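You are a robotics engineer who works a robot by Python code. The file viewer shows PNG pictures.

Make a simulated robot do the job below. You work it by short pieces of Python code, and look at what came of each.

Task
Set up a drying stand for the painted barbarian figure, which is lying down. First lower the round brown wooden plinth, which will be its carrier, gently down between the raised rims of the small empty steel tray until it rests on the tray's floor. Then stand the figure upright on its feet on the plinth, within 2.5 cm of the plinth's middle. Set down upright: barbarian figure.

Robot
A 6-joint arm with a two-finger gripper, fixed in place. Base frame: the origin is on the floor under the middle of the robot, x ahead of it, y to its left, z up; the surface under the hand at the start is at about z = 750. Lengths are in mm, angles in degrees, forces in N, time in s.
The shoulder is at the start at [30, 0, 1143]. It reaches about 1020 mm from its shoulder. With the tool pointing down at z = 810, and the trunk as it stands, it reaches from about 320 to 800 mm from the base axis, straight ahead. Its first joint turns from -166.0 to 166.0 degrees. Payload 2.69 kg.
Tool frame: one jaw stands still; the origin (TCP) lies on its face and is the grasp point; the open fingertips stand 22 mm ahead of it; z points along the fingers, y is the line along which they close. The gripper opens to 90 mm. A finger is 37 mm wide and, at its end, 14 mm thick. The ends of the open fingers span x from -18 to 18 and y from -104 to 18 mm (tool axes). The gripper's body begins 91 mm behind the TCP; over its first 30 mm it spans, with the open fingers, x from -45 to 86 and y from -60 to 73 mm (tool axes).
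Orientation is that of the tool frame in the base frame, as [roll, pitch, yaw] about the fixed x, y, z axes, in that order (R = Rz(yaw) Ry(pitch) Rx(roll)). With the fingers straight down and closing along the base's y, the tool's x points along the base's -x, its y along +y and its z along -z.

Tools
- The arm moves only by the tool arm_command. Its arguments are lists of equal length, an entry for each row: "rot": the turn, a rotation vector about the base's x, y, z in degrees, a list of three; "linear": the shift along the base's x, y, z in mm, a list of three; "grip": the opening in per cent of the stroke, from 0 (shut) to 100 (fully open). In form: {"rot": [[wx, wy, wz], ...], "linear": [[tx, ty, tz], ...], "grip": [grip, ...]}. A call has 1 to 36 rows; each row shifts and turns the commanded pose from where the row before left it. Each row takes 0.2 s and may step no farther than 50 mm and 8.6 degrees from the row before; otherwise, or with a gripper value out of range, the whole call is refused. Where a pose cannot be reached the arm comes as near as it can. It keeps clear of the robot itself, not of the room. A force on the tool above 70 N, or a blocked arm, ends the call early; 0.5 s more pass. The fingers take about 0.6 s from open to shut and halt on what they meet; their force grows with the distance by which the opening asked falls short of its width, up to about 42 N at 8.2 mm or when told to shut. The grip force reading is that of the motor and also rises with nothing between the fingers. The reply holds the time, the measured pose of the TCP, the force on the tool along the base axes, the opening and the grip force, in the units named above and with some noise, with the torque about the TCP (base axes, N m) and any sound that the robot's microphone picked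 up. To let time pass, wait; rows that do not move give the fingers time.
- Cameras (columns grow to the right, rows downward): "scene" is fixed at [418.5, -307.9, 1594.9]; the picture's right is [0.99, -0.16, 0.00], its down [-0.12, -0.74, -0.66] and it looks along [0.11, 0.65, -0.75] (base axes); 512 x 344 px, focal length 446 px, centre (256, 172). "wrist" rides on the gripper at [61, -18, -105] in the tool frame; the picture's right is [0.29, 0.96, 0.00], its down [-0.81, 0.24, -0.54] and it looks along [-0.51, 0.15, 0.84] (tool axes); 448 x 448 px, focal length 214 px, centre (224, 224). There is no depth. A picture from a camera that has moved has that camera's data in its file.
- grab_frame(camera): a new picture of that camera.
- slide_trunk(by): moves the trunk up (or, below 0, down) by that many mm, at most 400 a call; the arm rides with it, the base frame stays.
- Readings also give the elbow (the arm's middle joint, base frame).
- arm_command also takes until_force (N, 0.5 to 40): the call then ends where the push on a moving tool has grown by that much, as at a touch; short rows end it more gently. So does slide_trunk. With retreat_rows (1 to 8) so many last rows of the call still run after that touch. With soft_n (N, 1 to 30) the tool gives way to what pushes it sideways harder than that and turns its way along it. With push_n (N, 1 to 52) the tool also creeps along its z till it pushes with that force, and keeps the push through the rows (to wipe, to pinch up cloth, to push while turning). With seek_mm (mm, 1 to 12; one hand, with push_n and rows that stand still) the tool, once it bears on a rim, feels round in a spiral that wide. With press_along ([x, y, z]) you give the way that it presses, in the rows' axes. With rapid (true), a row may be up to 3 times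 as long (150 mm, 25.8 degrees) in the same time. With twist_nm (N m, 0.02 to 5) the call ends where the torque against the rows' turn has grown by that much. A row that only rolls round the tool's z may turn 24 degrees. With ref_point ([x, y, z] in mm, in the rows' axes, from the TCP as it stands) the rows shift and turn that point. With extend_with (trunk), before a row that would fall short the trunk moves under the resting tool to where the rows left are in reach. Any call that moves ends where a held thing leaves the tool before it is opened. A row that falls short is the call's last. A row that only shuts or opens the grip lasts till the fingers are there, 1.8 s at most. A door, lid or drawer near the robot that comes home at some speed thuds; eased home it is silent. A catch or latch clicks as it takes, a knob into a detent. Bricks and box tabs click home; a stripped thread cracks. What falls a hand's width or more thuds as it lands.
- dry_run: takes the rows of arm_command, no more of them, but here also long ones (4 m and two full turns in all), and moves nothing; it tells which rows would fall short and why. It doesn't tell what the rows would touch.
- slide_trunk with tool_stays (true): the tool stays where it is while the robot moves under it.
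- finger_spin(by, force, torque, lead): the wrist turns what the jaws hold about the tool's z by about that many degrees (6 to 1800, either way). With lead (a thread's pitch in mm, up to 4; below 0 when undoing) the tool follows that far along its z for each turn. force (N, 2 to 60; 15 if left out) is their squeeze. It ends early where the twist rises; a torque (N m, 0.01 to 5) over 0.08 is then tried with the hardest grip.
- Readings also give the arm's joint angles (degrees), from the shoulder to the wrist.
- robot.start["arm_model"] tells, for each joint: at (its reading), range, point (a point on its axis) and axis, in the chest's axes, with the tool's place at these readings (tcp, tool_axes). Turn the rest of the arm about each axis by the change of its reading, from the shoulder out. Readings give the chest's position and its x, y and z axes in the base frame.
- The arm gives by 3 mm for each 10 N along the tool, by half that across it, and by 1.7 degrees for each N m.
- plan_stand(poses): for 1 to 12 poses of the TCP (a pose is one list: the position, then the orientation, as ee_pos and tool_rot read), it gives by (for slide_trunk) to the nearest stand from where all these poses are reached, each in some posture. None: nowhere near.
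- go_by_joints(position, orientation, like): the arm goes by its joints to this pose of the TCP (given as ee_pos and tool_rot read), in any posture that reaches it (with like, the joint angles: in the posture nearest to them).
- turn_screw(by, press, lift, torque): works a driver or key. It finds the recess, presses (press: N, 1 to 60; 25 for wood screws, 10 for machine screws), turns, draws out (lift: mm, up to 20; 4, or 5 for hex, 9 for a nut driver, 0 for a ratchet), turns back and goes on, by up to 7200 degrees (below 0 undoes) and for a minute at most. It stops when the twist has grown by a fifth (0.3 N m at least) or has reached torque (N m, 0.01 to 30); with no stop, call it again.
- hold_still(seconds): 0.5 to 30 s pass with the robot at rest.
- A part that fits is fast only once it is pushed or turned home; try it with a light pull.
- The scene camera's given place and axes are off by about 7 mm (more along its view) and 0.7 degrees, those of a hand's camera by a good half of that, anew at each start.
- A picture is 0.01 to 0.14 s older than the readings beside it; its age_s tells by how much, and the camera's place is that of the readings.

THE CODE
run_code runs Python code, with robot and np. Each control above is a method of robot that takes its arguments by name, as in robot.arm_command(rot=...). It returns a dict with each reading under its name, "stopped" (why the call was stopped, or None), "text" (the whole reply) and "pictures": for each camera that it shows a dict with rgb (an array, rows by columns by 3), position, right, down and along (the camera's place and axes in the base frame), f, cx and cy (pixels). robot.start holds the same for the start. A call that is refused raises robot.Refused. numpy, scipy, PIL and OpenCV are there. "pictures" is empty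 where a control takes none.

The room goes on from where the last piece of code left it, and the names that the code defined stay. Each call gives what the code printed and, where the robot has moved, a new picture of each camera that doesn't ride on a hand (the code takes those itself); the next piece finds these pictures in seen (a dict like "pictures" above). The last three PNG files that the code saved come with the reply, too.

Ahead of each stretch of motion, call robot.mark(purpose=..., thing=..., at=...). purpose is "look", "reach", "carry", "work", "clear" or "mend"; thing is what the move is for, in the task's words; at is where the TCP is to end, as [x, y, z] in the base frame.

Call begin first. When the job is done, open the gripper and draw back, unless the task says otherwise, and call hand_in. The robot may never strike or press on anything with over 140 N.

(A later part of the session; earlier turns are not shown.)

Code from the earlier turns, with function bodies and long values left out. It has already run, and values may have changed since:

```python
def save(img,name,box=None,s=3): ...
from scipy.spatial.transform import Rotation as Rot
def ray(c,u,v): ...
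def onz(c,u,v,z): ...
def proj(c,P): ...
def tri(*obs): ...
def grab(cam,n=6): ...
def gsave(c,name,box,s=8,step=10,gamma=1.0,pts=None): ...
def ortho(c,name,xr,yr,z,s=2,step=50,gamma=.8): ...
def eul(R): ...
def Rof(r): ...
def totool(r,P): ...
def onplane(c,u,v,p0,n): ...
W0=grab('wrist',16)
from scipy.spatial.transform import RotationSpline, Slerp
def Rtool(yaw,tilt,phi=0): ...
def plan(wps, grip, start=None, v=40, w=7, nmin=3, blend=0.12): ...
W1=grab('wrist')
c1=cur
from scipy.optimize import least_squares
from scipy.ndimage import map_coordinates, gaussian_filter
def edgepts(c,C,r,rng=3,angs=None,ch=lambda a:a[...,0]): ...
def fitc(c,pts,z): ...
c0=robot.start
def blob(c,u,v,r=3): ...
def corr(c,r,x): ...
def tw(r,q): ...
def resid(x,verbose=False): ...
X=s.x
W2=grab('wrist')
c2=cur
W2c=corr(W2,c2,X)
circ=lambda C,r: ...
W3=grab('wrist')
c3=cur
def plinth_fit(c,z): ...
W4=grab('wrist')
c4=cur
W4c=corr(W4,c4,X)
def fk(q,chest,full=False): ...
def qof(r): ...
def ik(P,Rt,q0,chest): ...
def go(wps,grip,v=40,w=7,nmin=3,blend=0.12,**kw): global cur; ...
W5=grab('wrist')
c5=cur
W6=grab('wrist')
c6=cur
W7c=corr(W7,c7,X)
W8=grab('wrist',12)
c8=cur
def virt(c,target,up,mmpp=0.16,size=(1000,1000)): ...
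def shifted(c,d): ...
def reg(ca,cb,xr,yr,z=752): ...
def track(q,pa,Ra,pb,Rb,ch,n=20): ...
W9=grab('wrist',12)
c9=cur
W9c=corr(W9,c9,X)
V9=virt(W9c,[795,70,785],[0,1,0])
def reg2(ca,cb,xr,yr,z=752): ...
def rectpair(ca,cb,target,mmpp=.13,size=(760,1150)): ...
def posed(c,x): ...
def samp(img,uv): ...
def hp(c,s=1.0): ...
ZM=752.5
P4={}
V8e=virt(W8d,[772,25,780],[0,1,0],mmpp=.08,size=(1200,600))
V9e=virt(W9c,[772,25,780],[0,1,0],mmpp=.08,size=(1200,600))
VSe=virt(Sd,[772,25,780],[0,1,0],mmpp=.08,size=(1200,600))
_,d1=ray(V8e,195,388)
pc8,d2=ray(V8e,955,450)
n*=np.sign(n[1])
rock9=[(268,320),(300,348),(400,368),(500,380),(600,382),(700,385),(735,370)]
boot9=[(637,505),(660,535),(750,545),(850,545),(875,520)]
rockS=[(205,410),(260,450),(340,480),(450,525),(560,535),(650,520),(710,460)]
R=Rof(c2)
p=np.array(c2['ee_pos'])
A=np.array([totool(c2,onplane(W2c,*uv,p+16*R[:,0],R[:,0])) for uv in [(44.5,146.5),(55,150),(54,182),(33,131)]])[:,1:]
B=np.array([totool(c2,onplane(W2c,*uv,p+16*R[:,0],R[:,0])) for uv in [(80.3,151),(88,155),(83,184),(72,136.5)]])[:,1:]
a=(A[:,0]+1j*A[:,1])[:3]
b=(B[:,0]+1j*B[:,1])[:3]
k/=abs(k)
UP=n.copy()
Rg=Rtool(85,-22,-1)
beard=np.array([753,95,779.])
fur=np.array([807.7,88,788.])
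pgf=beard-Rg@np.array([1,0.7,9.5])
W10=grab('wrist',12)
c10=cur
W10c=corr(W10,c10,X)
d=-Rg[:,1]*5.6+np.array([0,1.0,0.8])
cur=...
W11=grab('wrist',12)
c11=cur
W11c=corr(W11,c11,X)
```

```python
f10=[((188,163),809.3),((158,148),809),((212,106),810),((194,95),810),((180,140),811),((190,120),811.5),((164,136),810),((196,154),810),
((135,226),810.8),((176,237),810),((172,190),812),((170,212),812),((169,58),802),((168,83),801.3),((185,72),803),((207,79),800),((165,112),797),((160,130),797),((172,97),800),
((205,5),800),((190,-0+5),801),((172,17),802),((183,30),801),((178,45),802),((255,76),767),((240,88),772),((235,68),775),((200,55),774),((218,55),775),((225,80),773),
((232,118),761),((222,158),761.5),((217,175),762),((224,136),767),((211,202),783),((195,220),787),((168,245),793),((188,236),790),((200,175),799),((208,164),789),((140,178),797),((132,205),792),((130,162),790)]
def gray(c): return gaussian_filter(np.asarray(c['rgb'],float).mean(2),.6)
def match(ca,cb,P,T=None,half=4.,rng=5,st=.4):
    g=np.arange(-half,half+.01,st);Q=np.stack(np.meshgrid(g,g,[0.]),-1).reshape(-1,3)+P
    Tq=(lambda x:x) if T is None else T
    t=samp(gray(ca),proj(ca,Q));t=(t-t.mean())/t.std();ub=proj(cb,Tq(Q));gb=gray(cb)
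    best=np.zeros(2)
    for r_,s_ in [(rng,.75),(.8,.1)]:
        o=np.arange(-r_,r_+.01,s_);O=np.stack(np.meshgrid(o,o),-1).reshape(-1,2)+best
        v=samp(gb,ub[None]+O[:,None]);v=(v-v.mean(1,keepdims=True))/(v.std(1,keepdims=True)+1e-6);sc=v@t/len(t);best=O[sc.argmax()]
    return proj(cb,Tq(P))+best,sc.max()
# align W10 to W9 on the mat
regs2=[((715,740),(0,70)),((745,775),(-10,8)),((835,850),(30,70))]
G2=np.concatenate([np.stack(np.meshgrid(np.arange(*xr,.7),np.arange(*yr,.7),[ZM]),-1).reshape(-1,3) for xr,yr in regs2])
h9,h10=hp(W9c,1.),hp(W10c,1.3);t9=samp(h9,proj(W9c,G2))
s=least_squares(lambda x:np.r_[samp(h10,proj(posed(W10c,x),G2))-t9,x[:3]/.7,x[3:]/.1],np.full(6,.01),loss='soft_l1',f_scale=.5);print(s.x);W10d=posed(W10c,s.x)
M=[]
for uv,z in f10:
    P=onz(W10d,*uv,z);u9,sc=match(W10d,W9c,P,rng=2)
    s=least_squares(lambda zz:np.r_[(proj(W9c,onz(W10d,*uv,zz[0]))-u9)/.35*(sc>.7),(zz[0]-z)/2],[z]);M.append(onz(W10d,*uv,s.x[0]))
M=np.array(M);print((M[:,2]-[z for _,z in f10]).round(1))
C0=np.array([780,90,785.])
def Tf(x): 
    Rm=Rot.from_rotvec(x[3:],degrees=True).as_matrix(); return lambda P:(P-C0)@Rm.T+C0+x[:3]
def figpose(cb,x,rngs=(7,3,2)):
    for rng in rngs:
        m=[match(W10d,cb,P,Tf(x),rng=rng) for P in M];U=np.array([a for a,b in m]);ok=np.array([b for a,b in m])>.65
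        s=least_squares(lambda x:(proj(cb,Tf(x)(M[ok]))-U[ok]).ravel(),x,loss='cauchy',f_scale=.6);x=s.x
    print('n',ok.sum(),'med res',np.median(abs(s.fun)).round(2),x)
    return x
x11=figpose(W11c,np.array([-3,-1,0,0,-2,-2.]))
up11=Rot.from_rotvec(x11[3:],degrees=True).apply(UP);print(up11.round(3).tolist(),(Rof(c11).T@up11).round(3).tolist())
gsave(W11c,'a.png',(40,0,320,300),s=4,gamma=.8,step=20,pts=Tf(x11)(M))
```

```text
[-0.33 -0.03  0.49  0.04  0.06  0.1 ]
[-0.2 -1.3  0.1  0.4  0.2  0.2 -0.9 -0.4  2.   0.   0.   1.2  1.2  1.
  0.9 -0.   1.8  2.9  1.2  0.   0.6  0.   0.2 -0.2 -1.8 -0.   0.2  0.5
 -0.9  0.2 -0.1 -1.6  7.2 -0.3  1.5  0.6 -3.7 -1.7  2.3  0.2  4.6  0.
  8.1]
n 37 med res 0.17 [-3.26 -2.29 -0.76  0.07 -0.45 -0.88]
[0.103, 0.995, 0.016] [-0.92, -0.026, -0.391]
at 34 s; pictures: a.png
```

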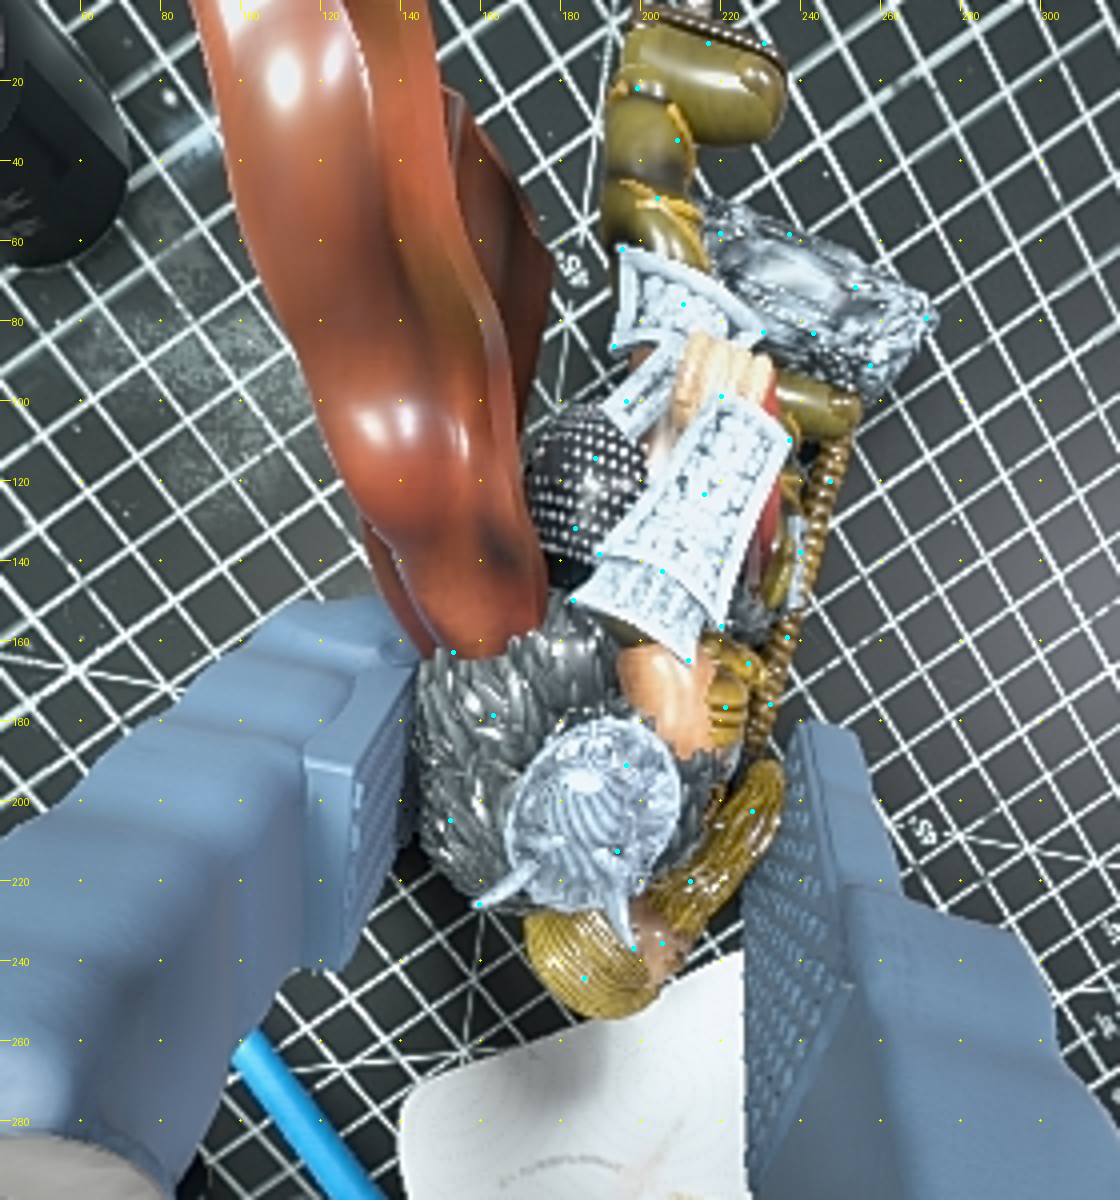

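```python
x,_=fitc(W7c,[(104.3,143),(155,99),(226.7,160),(175,207.5)],774.6);e7=edgepts(W7c,[x[0],x[1],774.6],x[2],2,ch=lambda a:a[...,0]-a[...,2]);print(x,fitc(W7c,e7,774.6))
PL=np.r_[fitc(W7c,e7,774.6)[0][:2],774.6]
foot=np.array([773,16,784.]);foot-=UP*((foot-pc8)@UP)
SOLE=np.array([onplane(V9e,*q,pc8,UP) for q in rock9+boot9]+[onplane(VSe,*q,pc8,UP) for q in rockS])
def placepose(xf,c,psi):
    ut=Rof(c).T@Rot.from_rotvec(xf[3:],degrees=True).apply(UP); ft=Rof(c).T@(Tf(xf)(foot)-np.array(c['ee_pos']))
    R=Rtool(psi,67,0); a=R@ut; ax=np.cross(a,[0,0,1]); R=Rot.from_rotvec(ax/np.linalg.norm(ax)*np.arccos(a[2])).as_matrix()@R
    return PL-R@ft,R,ut,ft
ppl,Rpl,ut,ft=placepose(x11,c11,105);print(ppl,eul(Rpl),ft)
p11=np.array(cur['ee_pos']);R11=Rof(cur)
sl=Slerp([0,1],Rot.from_matrix([R11,Rpl]))
wps=[(p11+[-25,5,85],sl(.08).as_matrix()),(ppl+[45,-25,70],sl(.95).as_matrix()),(ppl+[0,0,22],Rpl)]
t=robot.dry_run(**plan([(p11+[0,0,30],R11)]+wps,50,v=26,w=5.5,blend=.08))['text'];print(t)
assert 'every row' in t
robot.mark(purpose='carry',thing='barbarian figure',at=ppl.round().tolist())
go([(p11+[-2,0,30],R11)],50,v=14)
W12=grab('wrist',6);c12=cur;W12c=corr(W12,c12,X)
def carryx(xf,ca,cb):
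    D=Rof(cb)@Rof(ca).T; c=D@(C0+xf[:3]-np.array(ca['ee_pos']))+np.array(cb['ee_pos'])
    return np.r_[c-C0,(Rot.from_matrix(D)*Rot.from_rotvec(xf[3:],degrees=True)).as_rotvec(degrees=True)]
x12=figpose(W12c,carryx(x11,c11,c12),(4,2));_,_,ut2,ft2=placepose(x12,c12,105);ang=np.degrees(np.arccos(min(1,ut@ut2)));print(ut2,ft2,ang)
if ang<4:
    go(wps,50,v=26,w=5.5,blend=.1)
W13=grab('wrist',12);c13=cur;W13c=corr(W13,c13,X);S13=grab('scene')
gsave(W13c,'a.png',(40,0,400,300),s=3.5,gamma=.8,step=20,pts=circ(PL,39.3))
gsave(S13,'b.png',(140,130,280,270),s=7,gamma=.7)
```

```text
[391.36 317.03  39.41] (array([391.54, 317.16,  39.39]), np.float64(0.12))
[371.39 308.42 859.56] [-176.15   66.95  -71.45] [ 77.44 -19.48  36.38]
every row is in reach
t: 34.9
ee_pos: [751.1, 101.9, 818.6]
tool_rot: [-179.3, -22.1, -94.7]
wrist_force: [0.3, -0.1, -0.2]
ft_torque: [0.02, 0.02, -0.03]
gripper_width: 51.1
grip_force: 25.1
joint angles: [-14.7, 61.8, 0.0, 44.7, -21.3, 80.9, -65.9]
elbow: [395.9, 98.3, 1110.0]
joints allow a turn about the tool's z of: [230.0, -100.0]
trunk travel left (down, up): [-24.0, 516.0]
chest position: [4.4, 0.7, 955.5]
chest axes: [[1.0, 0.0, -0.0043], [0.0, 1.0, -0.001], [0.0043, 0.001, 1.0]]
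n 35 med res 0.19 [-6.08 -1.73 29.13  0.14 -0.3  -0.75]
[-0.92 -0.02 -0.39] [ 78.31 -21.5   38.22] 0.181447928342737
t: 39.8
ee_pos: [371.4, 308.2, 880.5]
tool_rot: [-176.6, 67.0, -72.2]
wrist_force: [0.3, 0.2, -0.8]
ft_torque: [0.02, 0.05, 0.0]
gripper_width: 51.1
grip_force: 25.3
joint angles: [-13.5, 26.4, 0.0, 129.7, 79.7, 69.5, -155.9]
elbow: [238.7, 51.0, 1302.5]
joints allow a turn about the tool's z of: [320.0, -10.0]
trunk travel left (down, up): [-24.0, 516.0]
chest position: [2.9, 0.6, 954.1]
chest axes: [[1.0, 0.0, -0.0027], [0.0, 1.0, -0.0007], [0.0027, 0.0007, 1.0]]
at 40 s; pictures: scene, a.png, b.png
```

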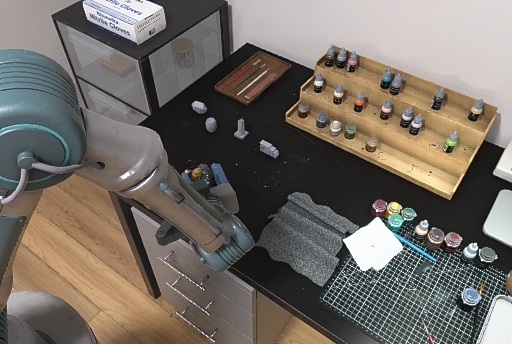

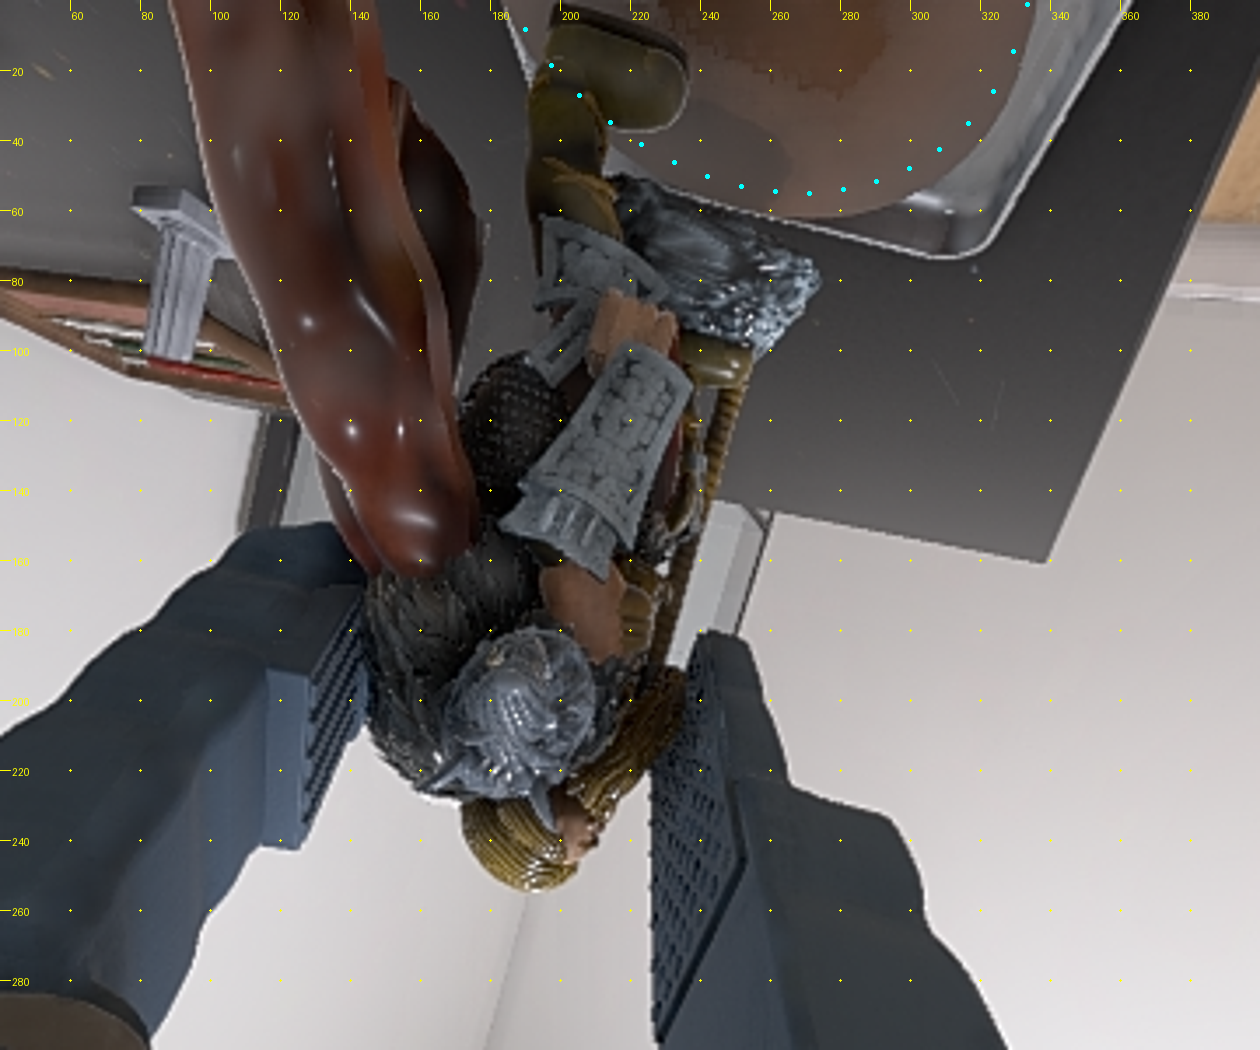

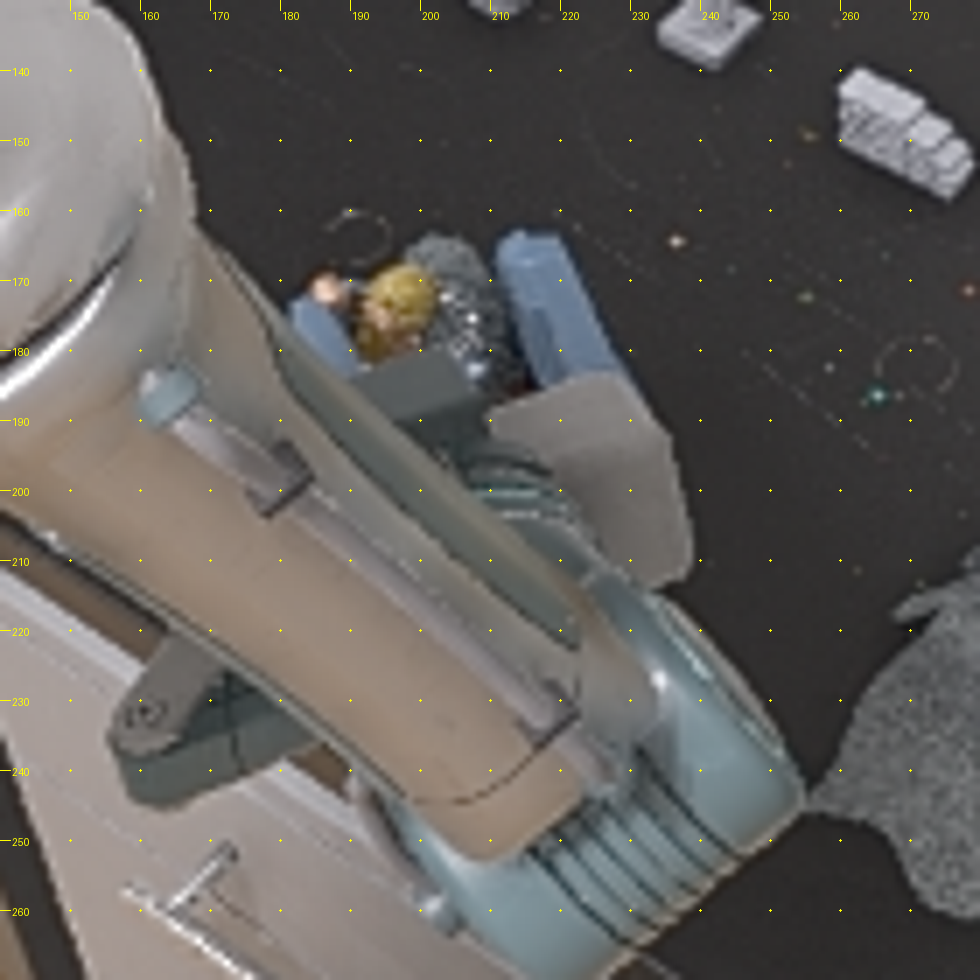

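```python
ep=[(186.5,3),(191,15),(222,48.5),(240,57),(255,60.7),(272,62),(290,59.5),(305,53.5),(318,43),(328,27),(333,12),(334,2)]
x,_=fitc(W13c,ep,774.6)
angs=[a for a in np.arange(0,360,3) if (lambda q:q[1]>3 and (q[0]>222 or q[1]<14))(proj(W13c,np.r_[x[:2],774.6]+x[2]*np.array([np.cos(np.radians(a)),np.sin(np.radians(a)),0])))]
e13=edgepts(W13c,np.r_[x[:2],774.6],x[2],2.5,angs=angs,ch=lambda a:(a[...,0]-a[...,2]))
for z in [768,771,774.6,778,781,784]: print(z,fitc(W13c,e13,z),fitc(W13c,ep,z))
x13=figpose(W13c,carryx(x12,c12,c13),(2,1.5));_,_,ut3,ft3=placepose(x13,c13,105);print(ut3.round(3).tolist(),ft3)
x13b=carryx(x12,c12,c13)
print('foot',Tf(x13)(foot),Tf(x13b)(foot),'up',(Rof(c13)@ut3).round(3).tolist(),(Rof(c13)@ut2).round(3).tolist())
print('corner',proj(W13c,[93.8,517.2,749.1]),'grey',proj(W13c,onz(W4c,327.8,64.2,749.1)),proj(W13c,onz(W7c,313.5,107.3,749.1)))
gsave(W13c,'a.png',(170,0,380,180),s=6,gamma=.6,pts=[onz(W13c,*q,775) for q in e13]+list(Tf(x13b)(SOLE)))
a=np.concatenate([W12['rgb'][:270,80:290],(W13['rgb'][:270,80:290]/255)**.6*255],1);save(a,'b.png',s=3.5)
```

```text
768 (array([385.42, 330.5 ,  43.1 ]), np.float64(0.12)) (array([385.38, 330.75,  42.99]), np.float64(0.16))
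771 (array([386.5 , 326.63,  41.84]), np.float64(0.12)) (array([386.46, 326.87,  41.72]), np.float64(0.15))
774.6 (array([387.8 , 321.99,  40.32]), np.float64(0.12)) (array([387.76, 322.23,  40.2 ]), np.float64(0.15))
778 (array([389.03, 317.6 ,  38.88]), np.float64(0.11)) (array([388.98, 317.84,  38.77]), np.float64(0.15))
781 (array([390.11, 313.73,  37.62]), np.float64(0.11)) (array([390.06, 313.96,  37.51]), np.float64(0.15))
784 (array([391.2 , 309.86,  36.35]), np.float64(0.11)) (array([391.15, 310.09,  36.24]), np.float64(0.15))
n 14 med res 0.33 [-387.83  229.25   85.05   87.38    8.46   18.24]
[-0.933, -0.006, -0.36] [ 78.12 -21.66  36.3 ]
foot [393.53 317.04 794.94] [392.97 318.64 794.01] up [-0.024, 0.027, 0.999] [0.001, -0.002, 1.0]
corner [338.21 160.15] grey [317.5   73.69] [318.82  73.14]
at 40 s; pictures: a.png, b.png
```

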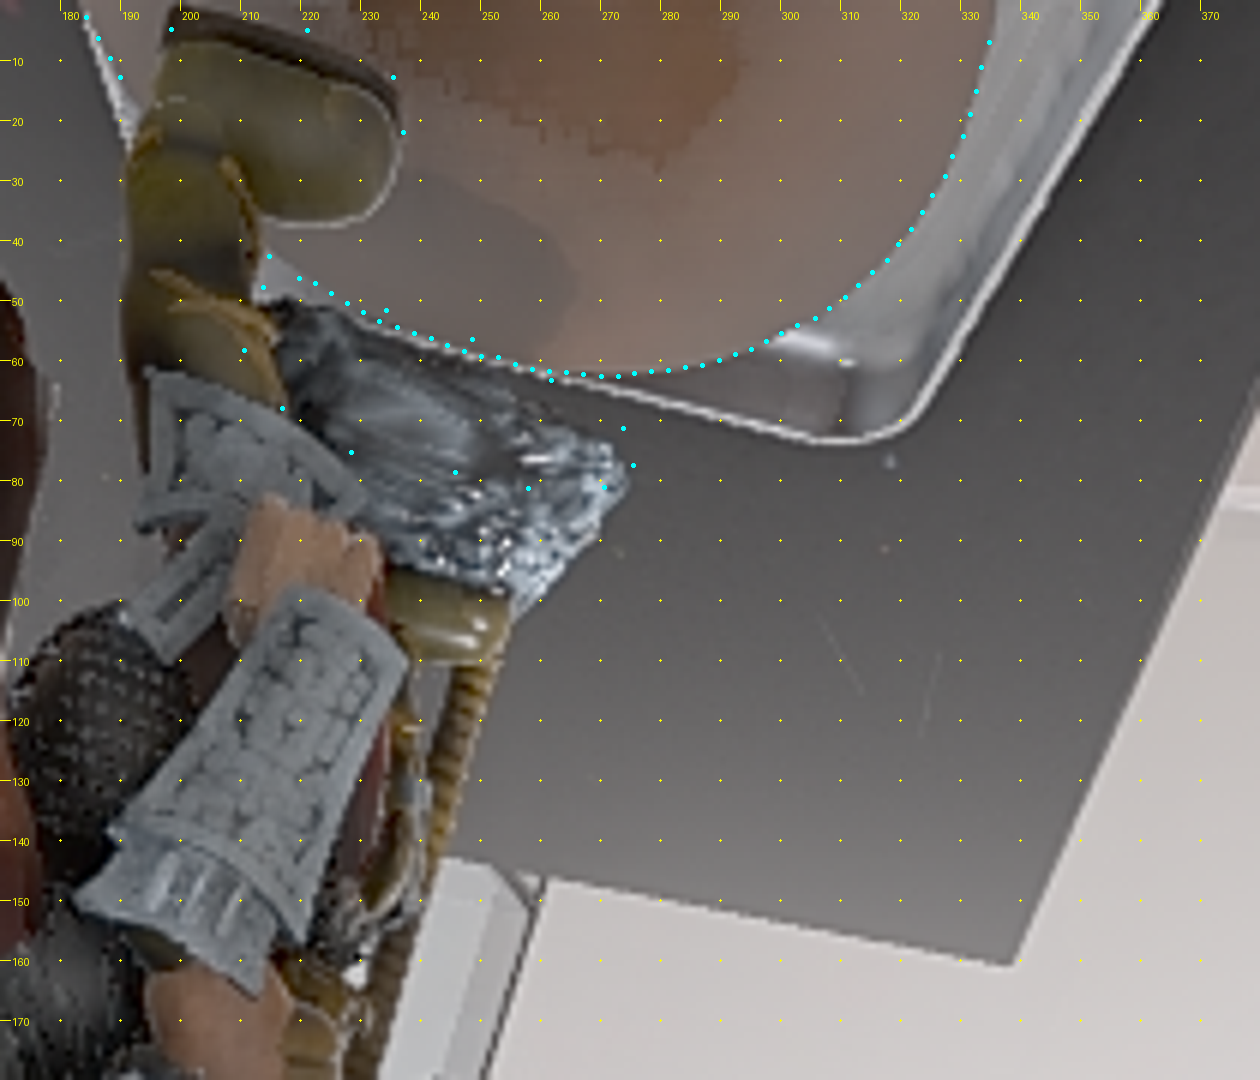

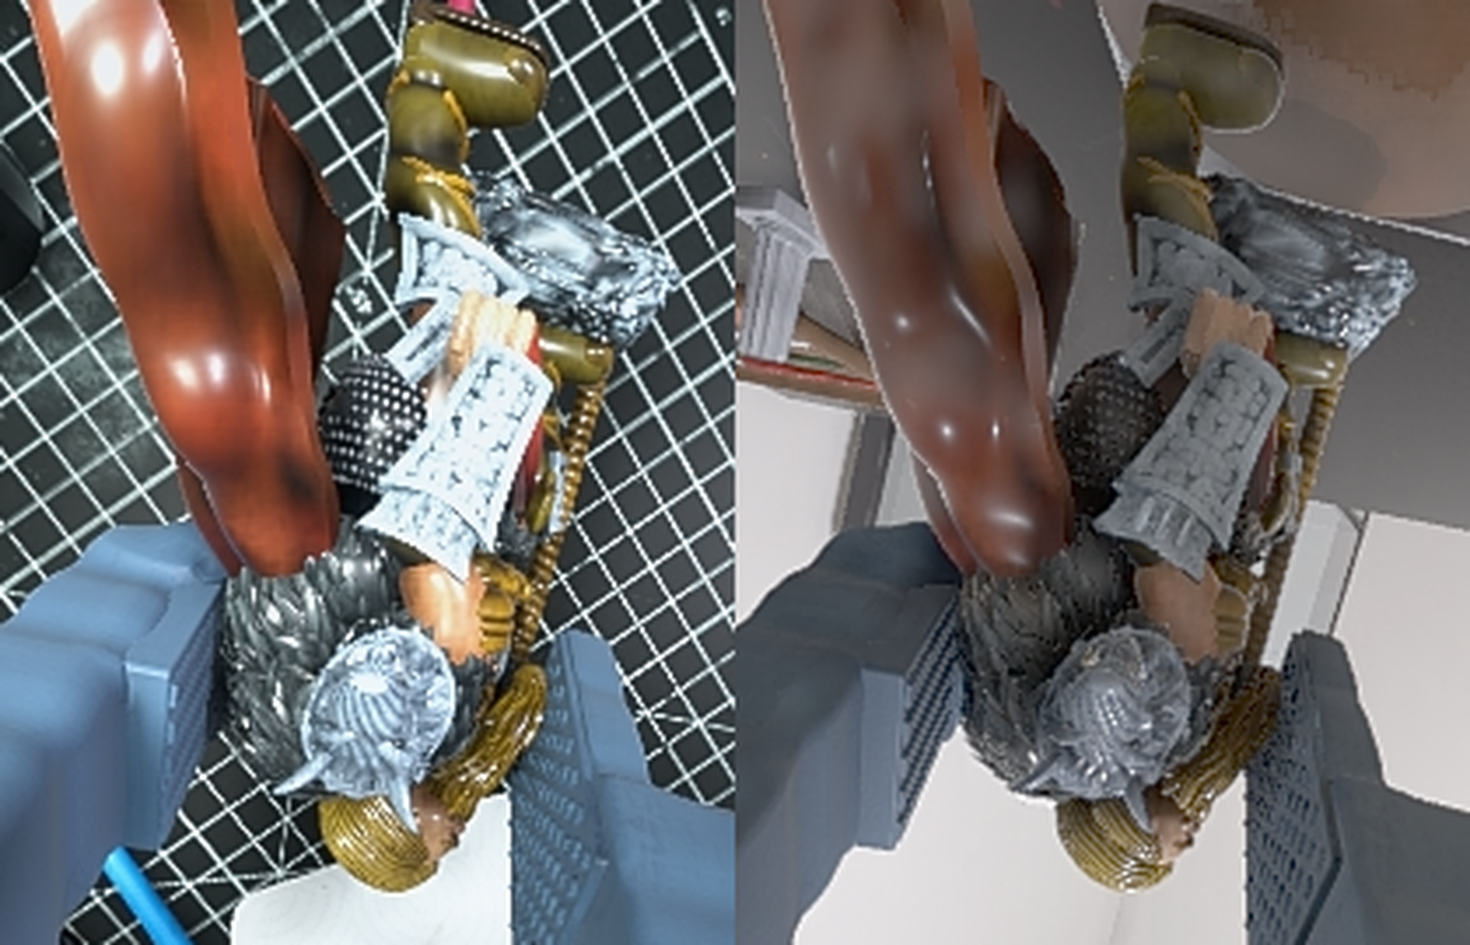

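```python
lin=[[-1.2,.1,-2],[-1.5,.2,-3],[-1,.1,-3],[0,0,-3],[0,0,-2]]+[[0,0,-1.1]]*10
robot.mark(purpose='carry',thing='barbarian figure',at=(np.array(cur['ee_pos'])+[-3.7,.4,-18]).round().tolist())
cur=robot.arm_command(rot=[[0,0,0]]*len(lin),linear=lin,grip=[50]*len(lin),until_force=2.5);print(cur['text'])
W14=grab('wrist',12);c14=cur;W14c=corr(W14,c14,X)
x14=carryx(x12,c12,c14);print(Tf(x14)(foot),(Rof(c14)@ut2).round(3).tolist())
gsave(W14c,'a.png',(150,0,360,180),s=6,gamma=.6,pts=circ([388.6,319,776.9],39.3))
a=np.concatenate([(W13['rgb'][:270,80:290]/255)**.6*255,(W14['rgb'][:270,80:290]/255)**.6*255],1);save(a,'b.png',s=3.5)
```

```text
t: 42.7
ee_pos: [366.9, 308.0, 863.8]
tool_rot: [-176.2, 67.2, -71.8]
wrist_force: [0.7, 0.6, 0.5]
ft_torque: [0.06, -0.09, -0.03]
gripper_width: 51.1
grip_force: 25.3
joint angles: [-13.6, 28.6, 0.0, 130.4, 81.0, 69.0, -159.1]
elbow: [248.6, 53.6, 1290.9]
joints allow a turn about the tool's z of: [330.0, -10.0]
trunk travel left (down, up): [-24.0, 516.0]
chest position: [2.7, 0.5, 954.1]
chest axes: [[1.0, 0.0, -0.0025], [0.0, 1.0, -0.0006], [0.0025, 0.0006, 1.0]]
stopped in row 12: the force on the tool changed by as much as was asked; the commanded pose now lies on the row's line, as far along as the tool got
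[388.59 318.81 777.38] [-0.001, -0.006, 1.0]
at 43 s; pictures: scene, a.png, b.png
```

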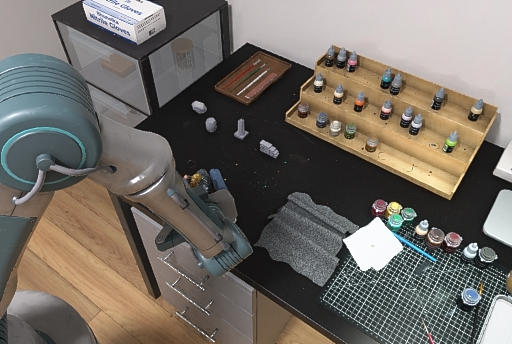

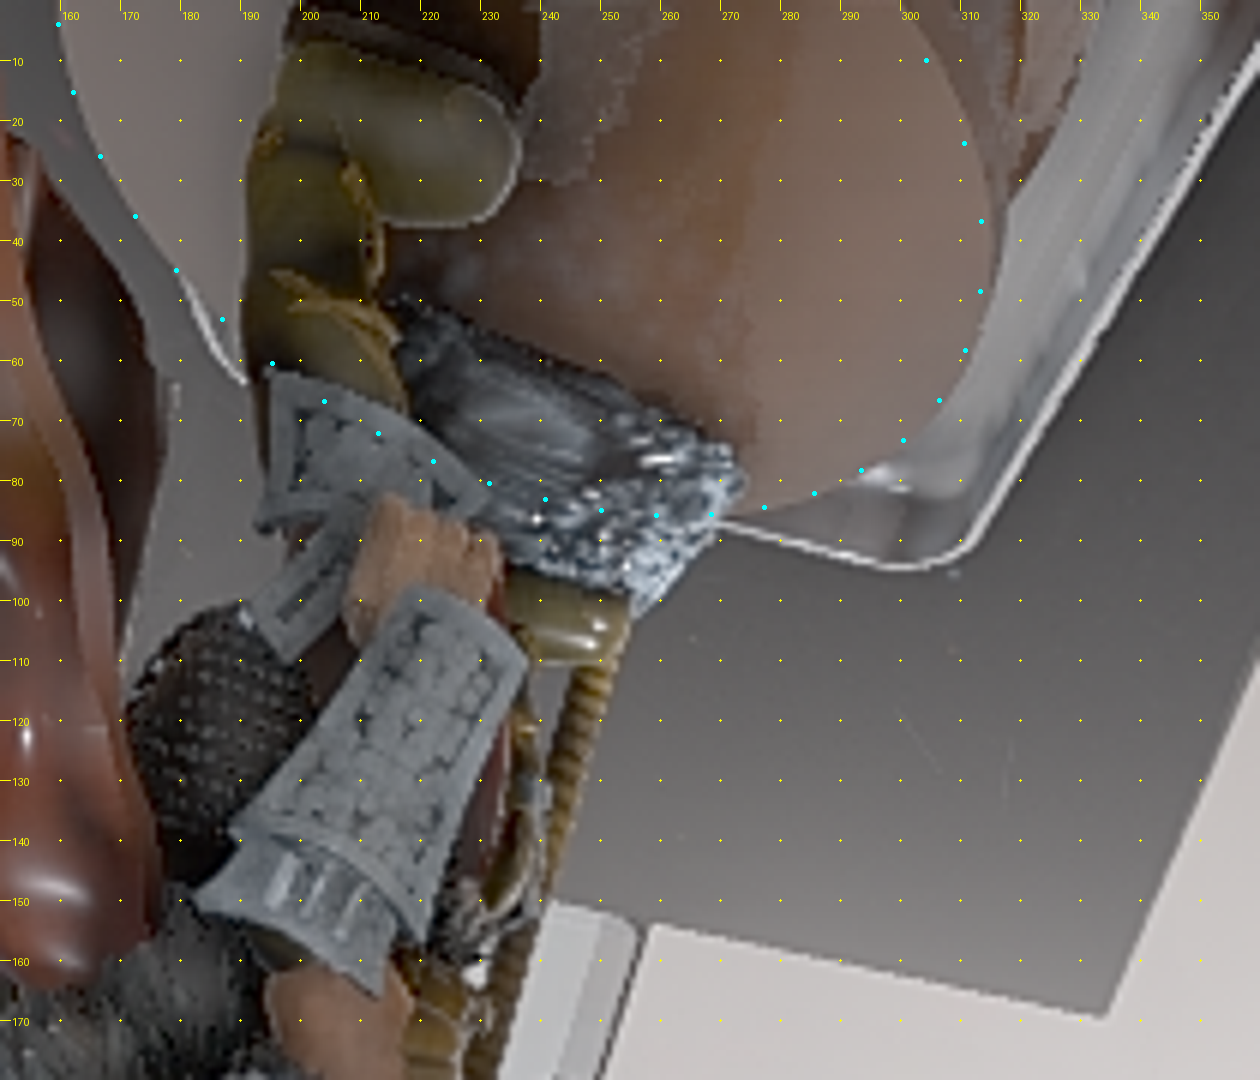

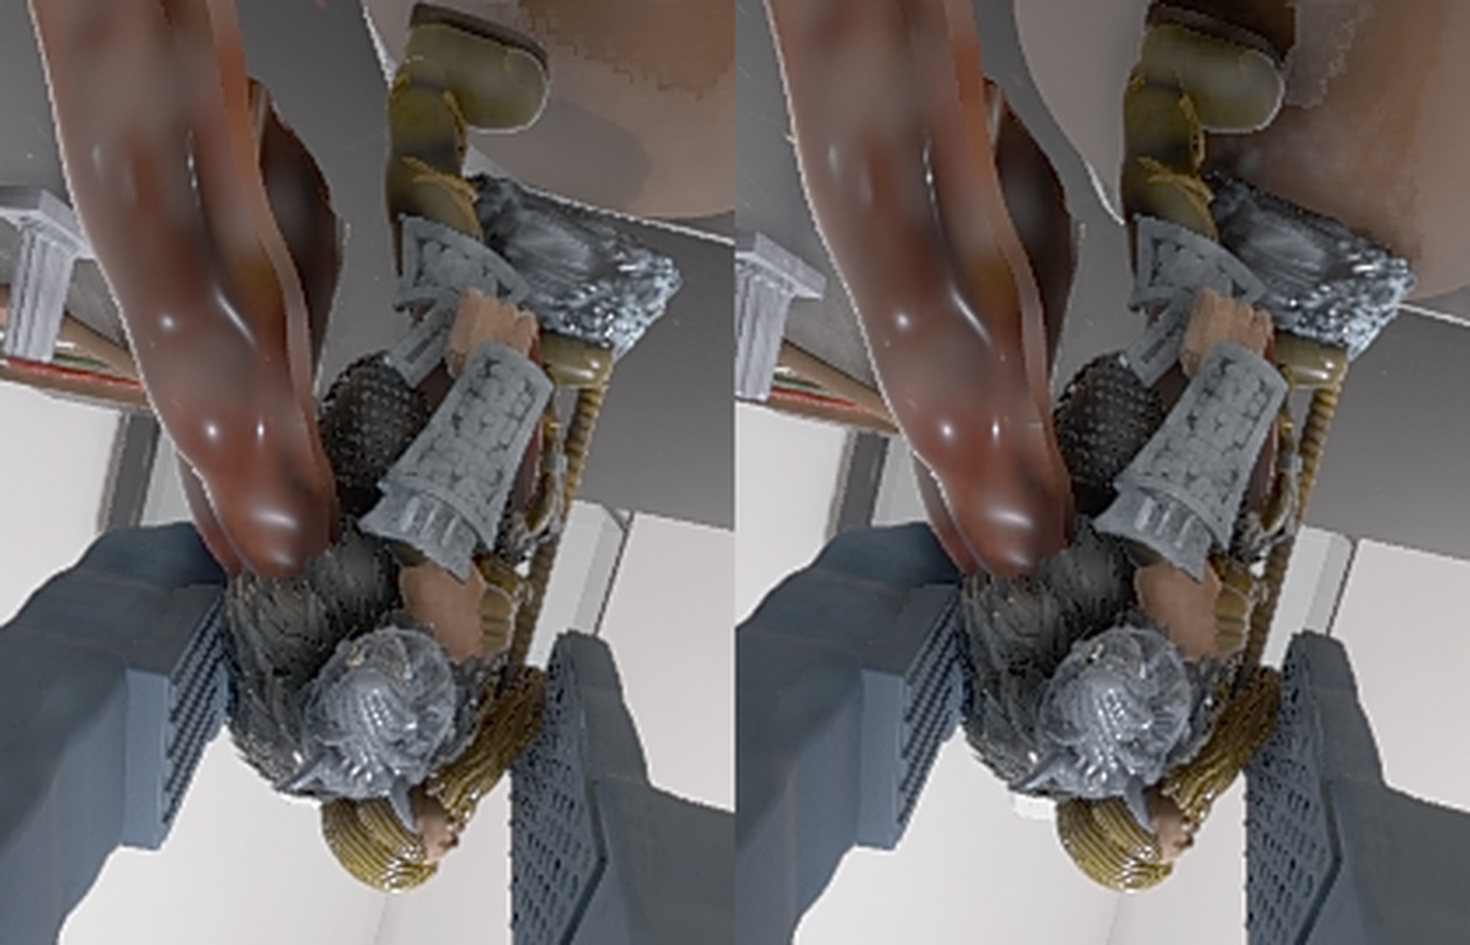

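```python
yv=Rof(cur)[:,1].copy();yv[2]=0;yv/=np.linalg.norm(yv)
robot.mark(purpose='clear',thing='barbarian figure',at=(np.array(cur['ee_pos'])+yv*4.5).round().tolist())
lin=[[0,0,0],(yv*.4).tolist(),(yv*.8).tolist(),(yv*1.1).tolist(),(yv*1.1).tolist(),(yv*1.1).tolist()]
cur=robot.arm_command(rot=[[0,0,0]]*6,linear=lin,grip=[54,58,62,66,70,70]);print(cur['text'])
W15=grab('wrist',12);c15=cur;W15c=corr(W15,c15,X)
gsave(W15c,'a.png',(60,0,340,290),s=4,gamma=.6,pts=Tf(x14)(M))
```

```text
t: 44.6
ee_pos: [365.0, 306.3, 865.7]
tool_rot: [-177.2, 66.9, -72.7]
wrist_force: [-0.8, 1.0, 0.6]
ft_torque: [-0.05, 0.03, 0.01]
gripper_width: 62.6
grip_force: 0.0
joint angles: [-13.6, 28.1, 0.0, 131.0, 80.8, 68.8, -158.8]
elbow: [250.3, 53.1, 1297.9]
joints allow a turn about the tool's z of: [330.0, -10.0]
trunk travel left (down, up): [-24.0, 516.0]
chest position: [2.7, 0.5, 954.1]
chest axes: [[1.0, 0.0, -0.0025], [0.0, 1.0, -0.0007], [0.0025, 0.0007, 1.0]]
at 45 s; pictures: scene, a.png
```

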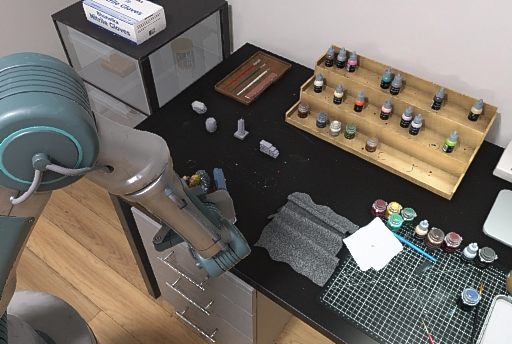

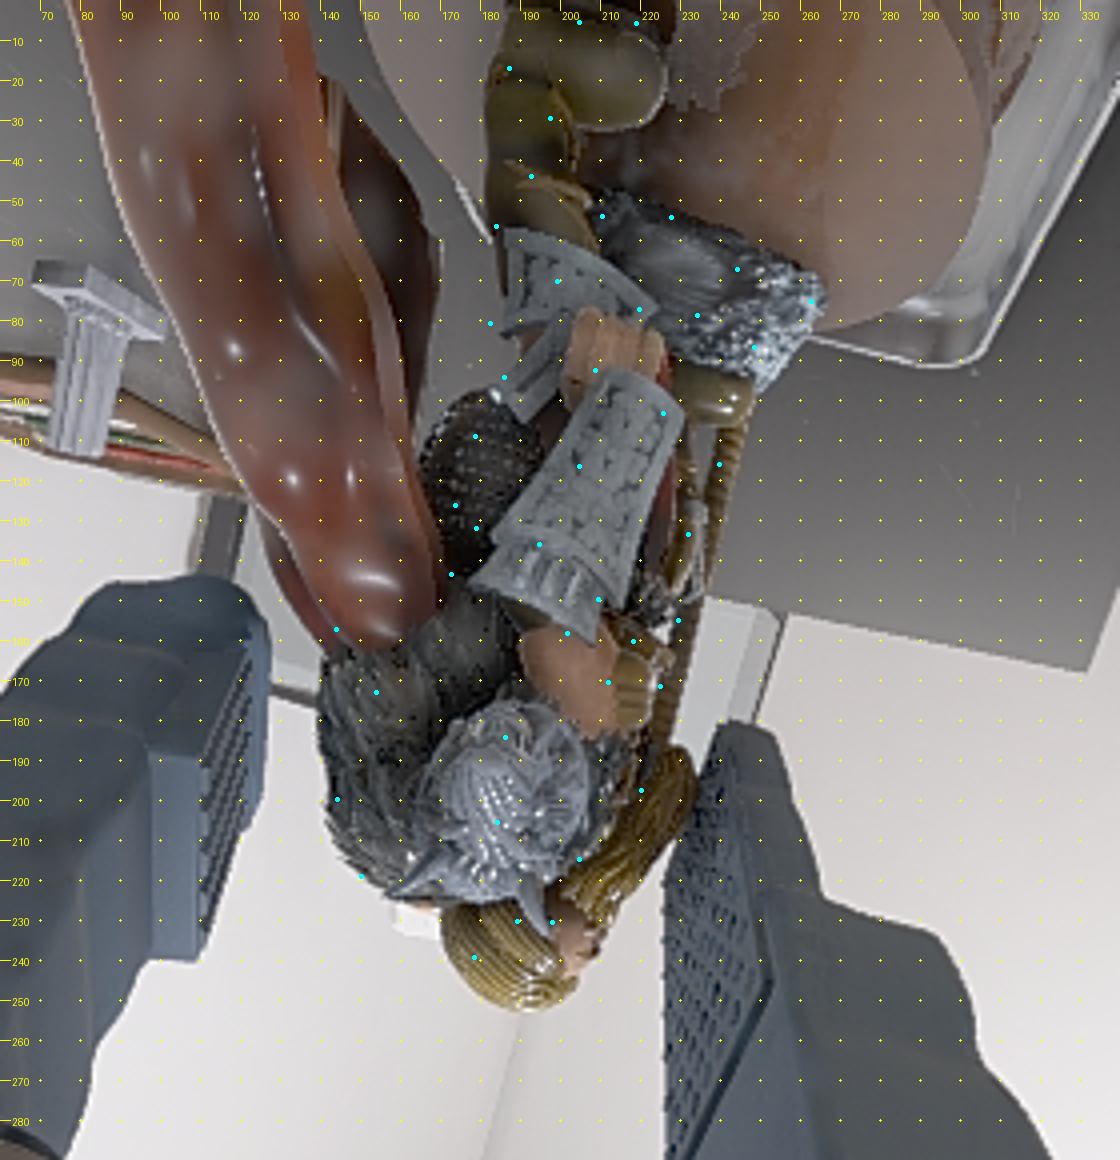

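```python
def match2(ca,cb,uv,guess,half=6,rng=6):
    g=np.arange(-half,half+.01,1.);Q=np.stack(np.meshgrid(g,g),-1).reshape(-1,2)
    t=samp(gray(ca),Q+uv);t=(t-t.mean())/t.std();gb=gray(cb);best=np.array(guess,float)
    for r_,s_ in [(rng,.75),(.8,.05)]:
        o=np.arange(-r_,r_+.01,s_);O=np.stack(np.meshgrid(o,o),-1).reshape(-1,2)+best
        v=samp(gb,Q[None]+O[:,None]);v=(v-v.mean(1,keepdims=True))/(v.std(1,keepdims=True)+1e-6);sc=v@t/len(t);best=O[sc.argmax()]
    return best,sc.max()
M14=Tf(x14)(M);F14=Tf(x14)(foot)
bg=[((333,169),749),((257,154),749),((309,92),762),((309,96),749),((297,80),752),((305,122),749),((318,33),765),((181,47),768)]
BG=np.array([onz(W14c,*uv,z+2) for uv,z in bg])
def pedge(c,C):
    angs=[a for a in np.arange(0,360,4) if (lambda q:q[1]>3 and (q[0]>280 or (q[0]<172 and q[1]<38)))(proj(c,np.array(C)+39.3*np.array([np.cos(np.radians(a)),np.sin(np.radians(a)),0])))]
    return edgepts(c,C,39.3,4,angs=angs,ch=lambda a:(a[...,0]-a[...,2]))
def relpose(cb,xg=np.zeros(6),rng=8):
    U=np.array([match2(W14c,cb,proj(W14c,P),proj(cb,P))[0] for P in BG])
    s=least_squares(lambda x:np.r_[(proj(posed(cb,x),BG)-U).ravel()/.4,x[:3]/1,x[3:]/.3],np.zeros(6),loss='soft_l1');cb2=posed(cb,s.x);print('cam',s.x,np.abs(s.fun[:16]).max().round(1))
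    T=lambda x:Rot.from_rotvec(x[3:],degrees=True).apply(M14-F14)+F14+x[:3]
    x=xg
    for r_ in (rng,2):
        m=[match2(W14c,cb2,a,b,rng=r_) for a,b in zip(proj(W14c,M14),proj(cb2,T(x)))];U=np.array([a for a,b in m]);ok=np.array([b for a,b in m])>.8
        s=least_squares(lambda x:(proj(cb2,T(x))-U)[ok].ravel(),x,loss='cauchy',f_scale=.5);x=s.x
    print('fig',x,ok.sum(),np.median(abs(s.fun)).round(2));return x,cb2
xr,cb=relpose(W15c)
T=lambda P:Rot.from_rotvec(xr[3:],degrees=True).apply(Tf(x14)(P)-F14)+F14+xr[:3]
print(np.c_[SOLE[:,[0,2]],(T(SOLE)-Tf(x14)(SOLE))])
print('beard in tool, gripped',totool(c14,Tf(x14)(beard)),'now',totool(c15,T(beard)-(cb['position']-W15c['position'])))
hd=np.array([752,104,759.]);print('hand',totool(c14,Tf(x14)(hd)),totool(c15,T(hd)-(cb['position']-W15c['position'])))
print(yv)
```

```text
cam [ 1.46 -0.87  0.72  0.1  -0.01 -0.07] 2.8
fig [ 0.44 -1.02 -0.28  0.98 -1.61 -0.46] 38 0.23
[[744.23 767.18   0.52  -0.76  -1.03]
 [747.25 772.23   0.49  -0.79  -0.98]
 [755.63 774.82   0.48  -0.86  -0.74]
 [763.89 775.89   0.49  -0.93  -0.49]
 [772.19 775.09   0.51  -1.    -0.22]
 [780.57 774.47   0.52  -1.07   0.05]
 [783.78 771.16   0.55  -1.09   0.19]
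 [774.22 795.88   0.35  -1.05  -0.35]
 [775.71 800.31   0.32  -1.07  -0.34]
 [782.41 801.02   0.33  -1.13  -0.13]
 [790.03 800.12   0.35  -1.19   0.11]
 [792.47 796.     0.38  -1.2    0.23]
 [745.47 761.49   0.57  -0.76  -0.93]
 [752.57 755.75   0.62  -0.8   -0.66]
 [760.58 753.32   0.65  -0.86  -0.38]
 [772.07 749.12   0.7   -0.95   0.02]
 [780.44 752.51   0.69  -1.02   0.25]
 [785.07 760.26   0.64  -1.07   0.33]
 [783.45 775.87   0.52  -1.09   0.13]]
beard in tool, gripped [ 4.   3.6 13. ] now [ 7.   4.7 15.2]
hand [-11.9   5.3  28.1] [-9.   6.6 30.1]
[-0.97 -0.25  0.  ]
at 45 s; pictures: none, as the robot has not moved
```

```python
def camR(c): return np.array([c['right'],c['down'],c['along']]).T
RC=np.mean([Rof(r).T@camR(c) for r,c in [(c0,W0),(c1,W1),(c2,W2),(c3,W3),(c4,W4),(c5,W5),(c6,W6),(c8,W8),(c9,W9),(c10,W10),(c11,W11),(c13,W13),(c14,W14),(c15,W15)]],0);RC=Rot.from_matrix(RC).as_matrix()
RCc=Rot.from_rotvec(X[9:12],degrees=True).as_matrix()@RC; PCc=np.array([61,-18,-105])+X[6:9]
def ctool(c,P): return (RCc@(camR(c).T@(np.asarray(P)-c['position']))+PCc).round(2)
for nm,P in [('beard',beard),('hand',hd),('fur',fur)]:
    print(nm,'before',ctool(W10d,P),'gripped',ctool(W11c,Tf(x11)(P)),ctool(W14c,Tf(x14)(P)),'now',ctool(cb,T(P)))
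W16=grab('wrist',24);W16c=corr(W16,c15,X)
a=np.concatenate([(w['rgb'][165:245,205:265]/255)**.45*255 for w in (W14,W15,W16)],1);save(a,'a.png',s=8.5)
r=robot.grab_frame(camera='scene');print(r['text'])
S16=grab('scene',12)
a=np.concatenate([(w['rgb'][155:200,172:228]/255)**.7*255 for w in (S13,S16)],1);save(a,'b.png',s=13)
```

```text
beard before [ 0.98 -6.12  9.61] gripped [ 2.22  3.7  11.67] [ 3.23  4.46 13.84] now [ 5.11  2.28 14.33]
hand before [-14.86  -4.14  24.69] gripped [-13.59   5.34  26.81] [-12.61   6.12  28.94] now [-10.86   4.11  29.29]
fur before [  6.73 -61.32   3.17] gripped [  8.86 -51.37   4.92] [  9.77 -50.62   7.06] now [ 10.02 -52.82   6.42]
taken
at 45 s; pictures: a.png, b.png
```

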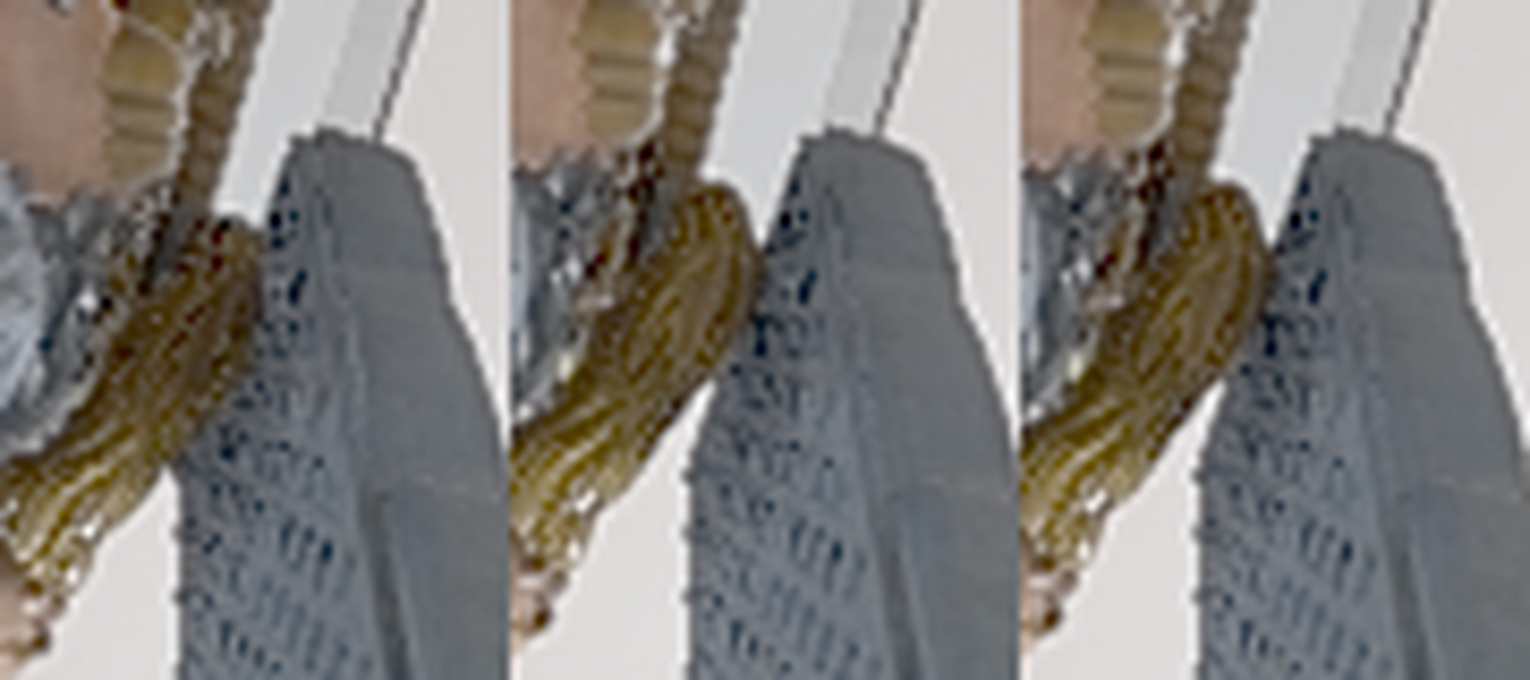

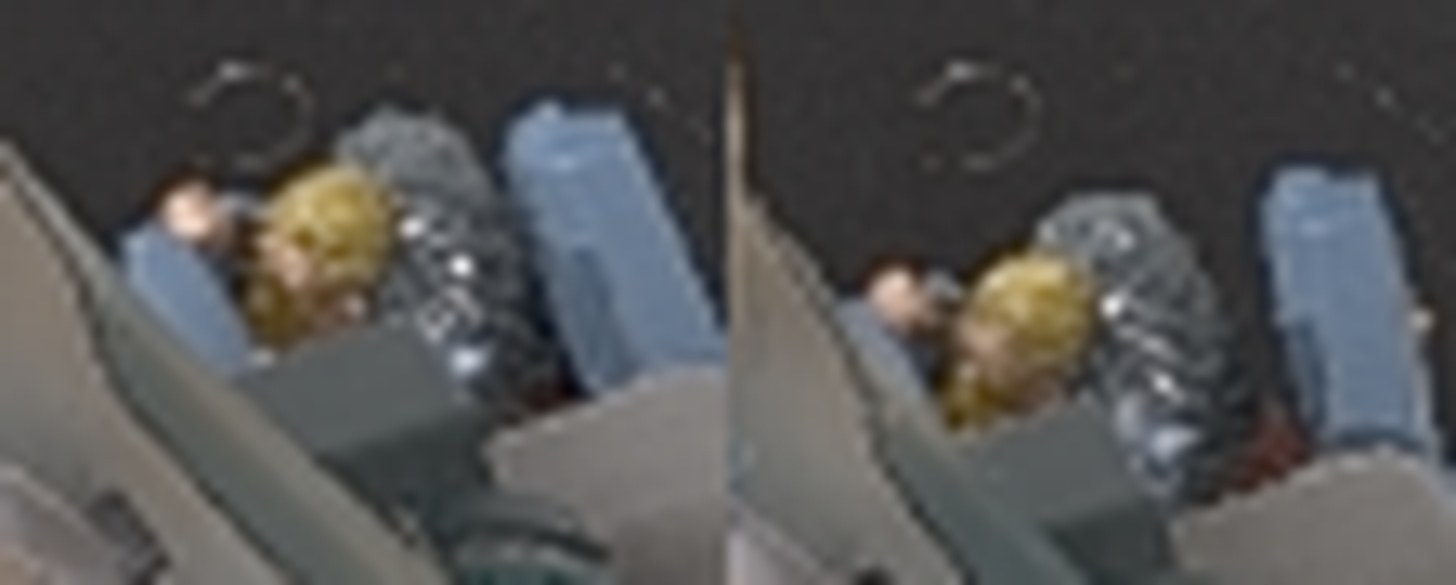

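```python
robot.mark(purpose='clear',thing='barbarian figure',at=(np.array(cur['ee_pos'])+yv*5).round().tolist())
cur=robot.arm_command(rot=[[0,0,0]]*3,linear=[(yv*1.5).tolist(),(yv*2).tolist(),(yv*1.5).tolist()],grip=[76,82,86]);print(cur['text'])
W17=grab('wrist',12);c17=cur;W17c=corr(W17,c17,X)
xr2,cb2=relpose(W17c,xr)
gsave(W17c,'a.png',(60,0,340,290),s=4,gamma=.6)
```

```text
t: 45.6
ee_pos: [359.1, 306.0, 864.1]
tool_rot: [-176.5, 66.7, -72.0]
wrist_force: [0.1, 0.8, -0.1]
ft_torque: [0.03, -0.01, 0.0]
gripper_width: 77.5
grip_force: 0.1
joint angles: [-13.8, 27.7, 0.0, 131.8, 81.1, 68.4, -159.6]
elbow: [246.7, 53.1, 1294.4]
joints allow a turn about the tool's z of: [330.0, -10.0]
trunk travel left (down, up): [-24.0, 516.0]
chest position: [2.7, 0.6, 954.1]
chest axes: [[1.0, 0.0, -0.0025], [0.0, 1.0, -0.0007], [0.0025, 0.0007, 1.0]]
cam [-0.75 -0.3  -0.72  0.2  -0.17  0.07] 11.6
fig [-0.87  0.72 -1.17  1.09 -1.83 -0.15] 30 0.27
at 46 s; pictures: scene, a.png
```

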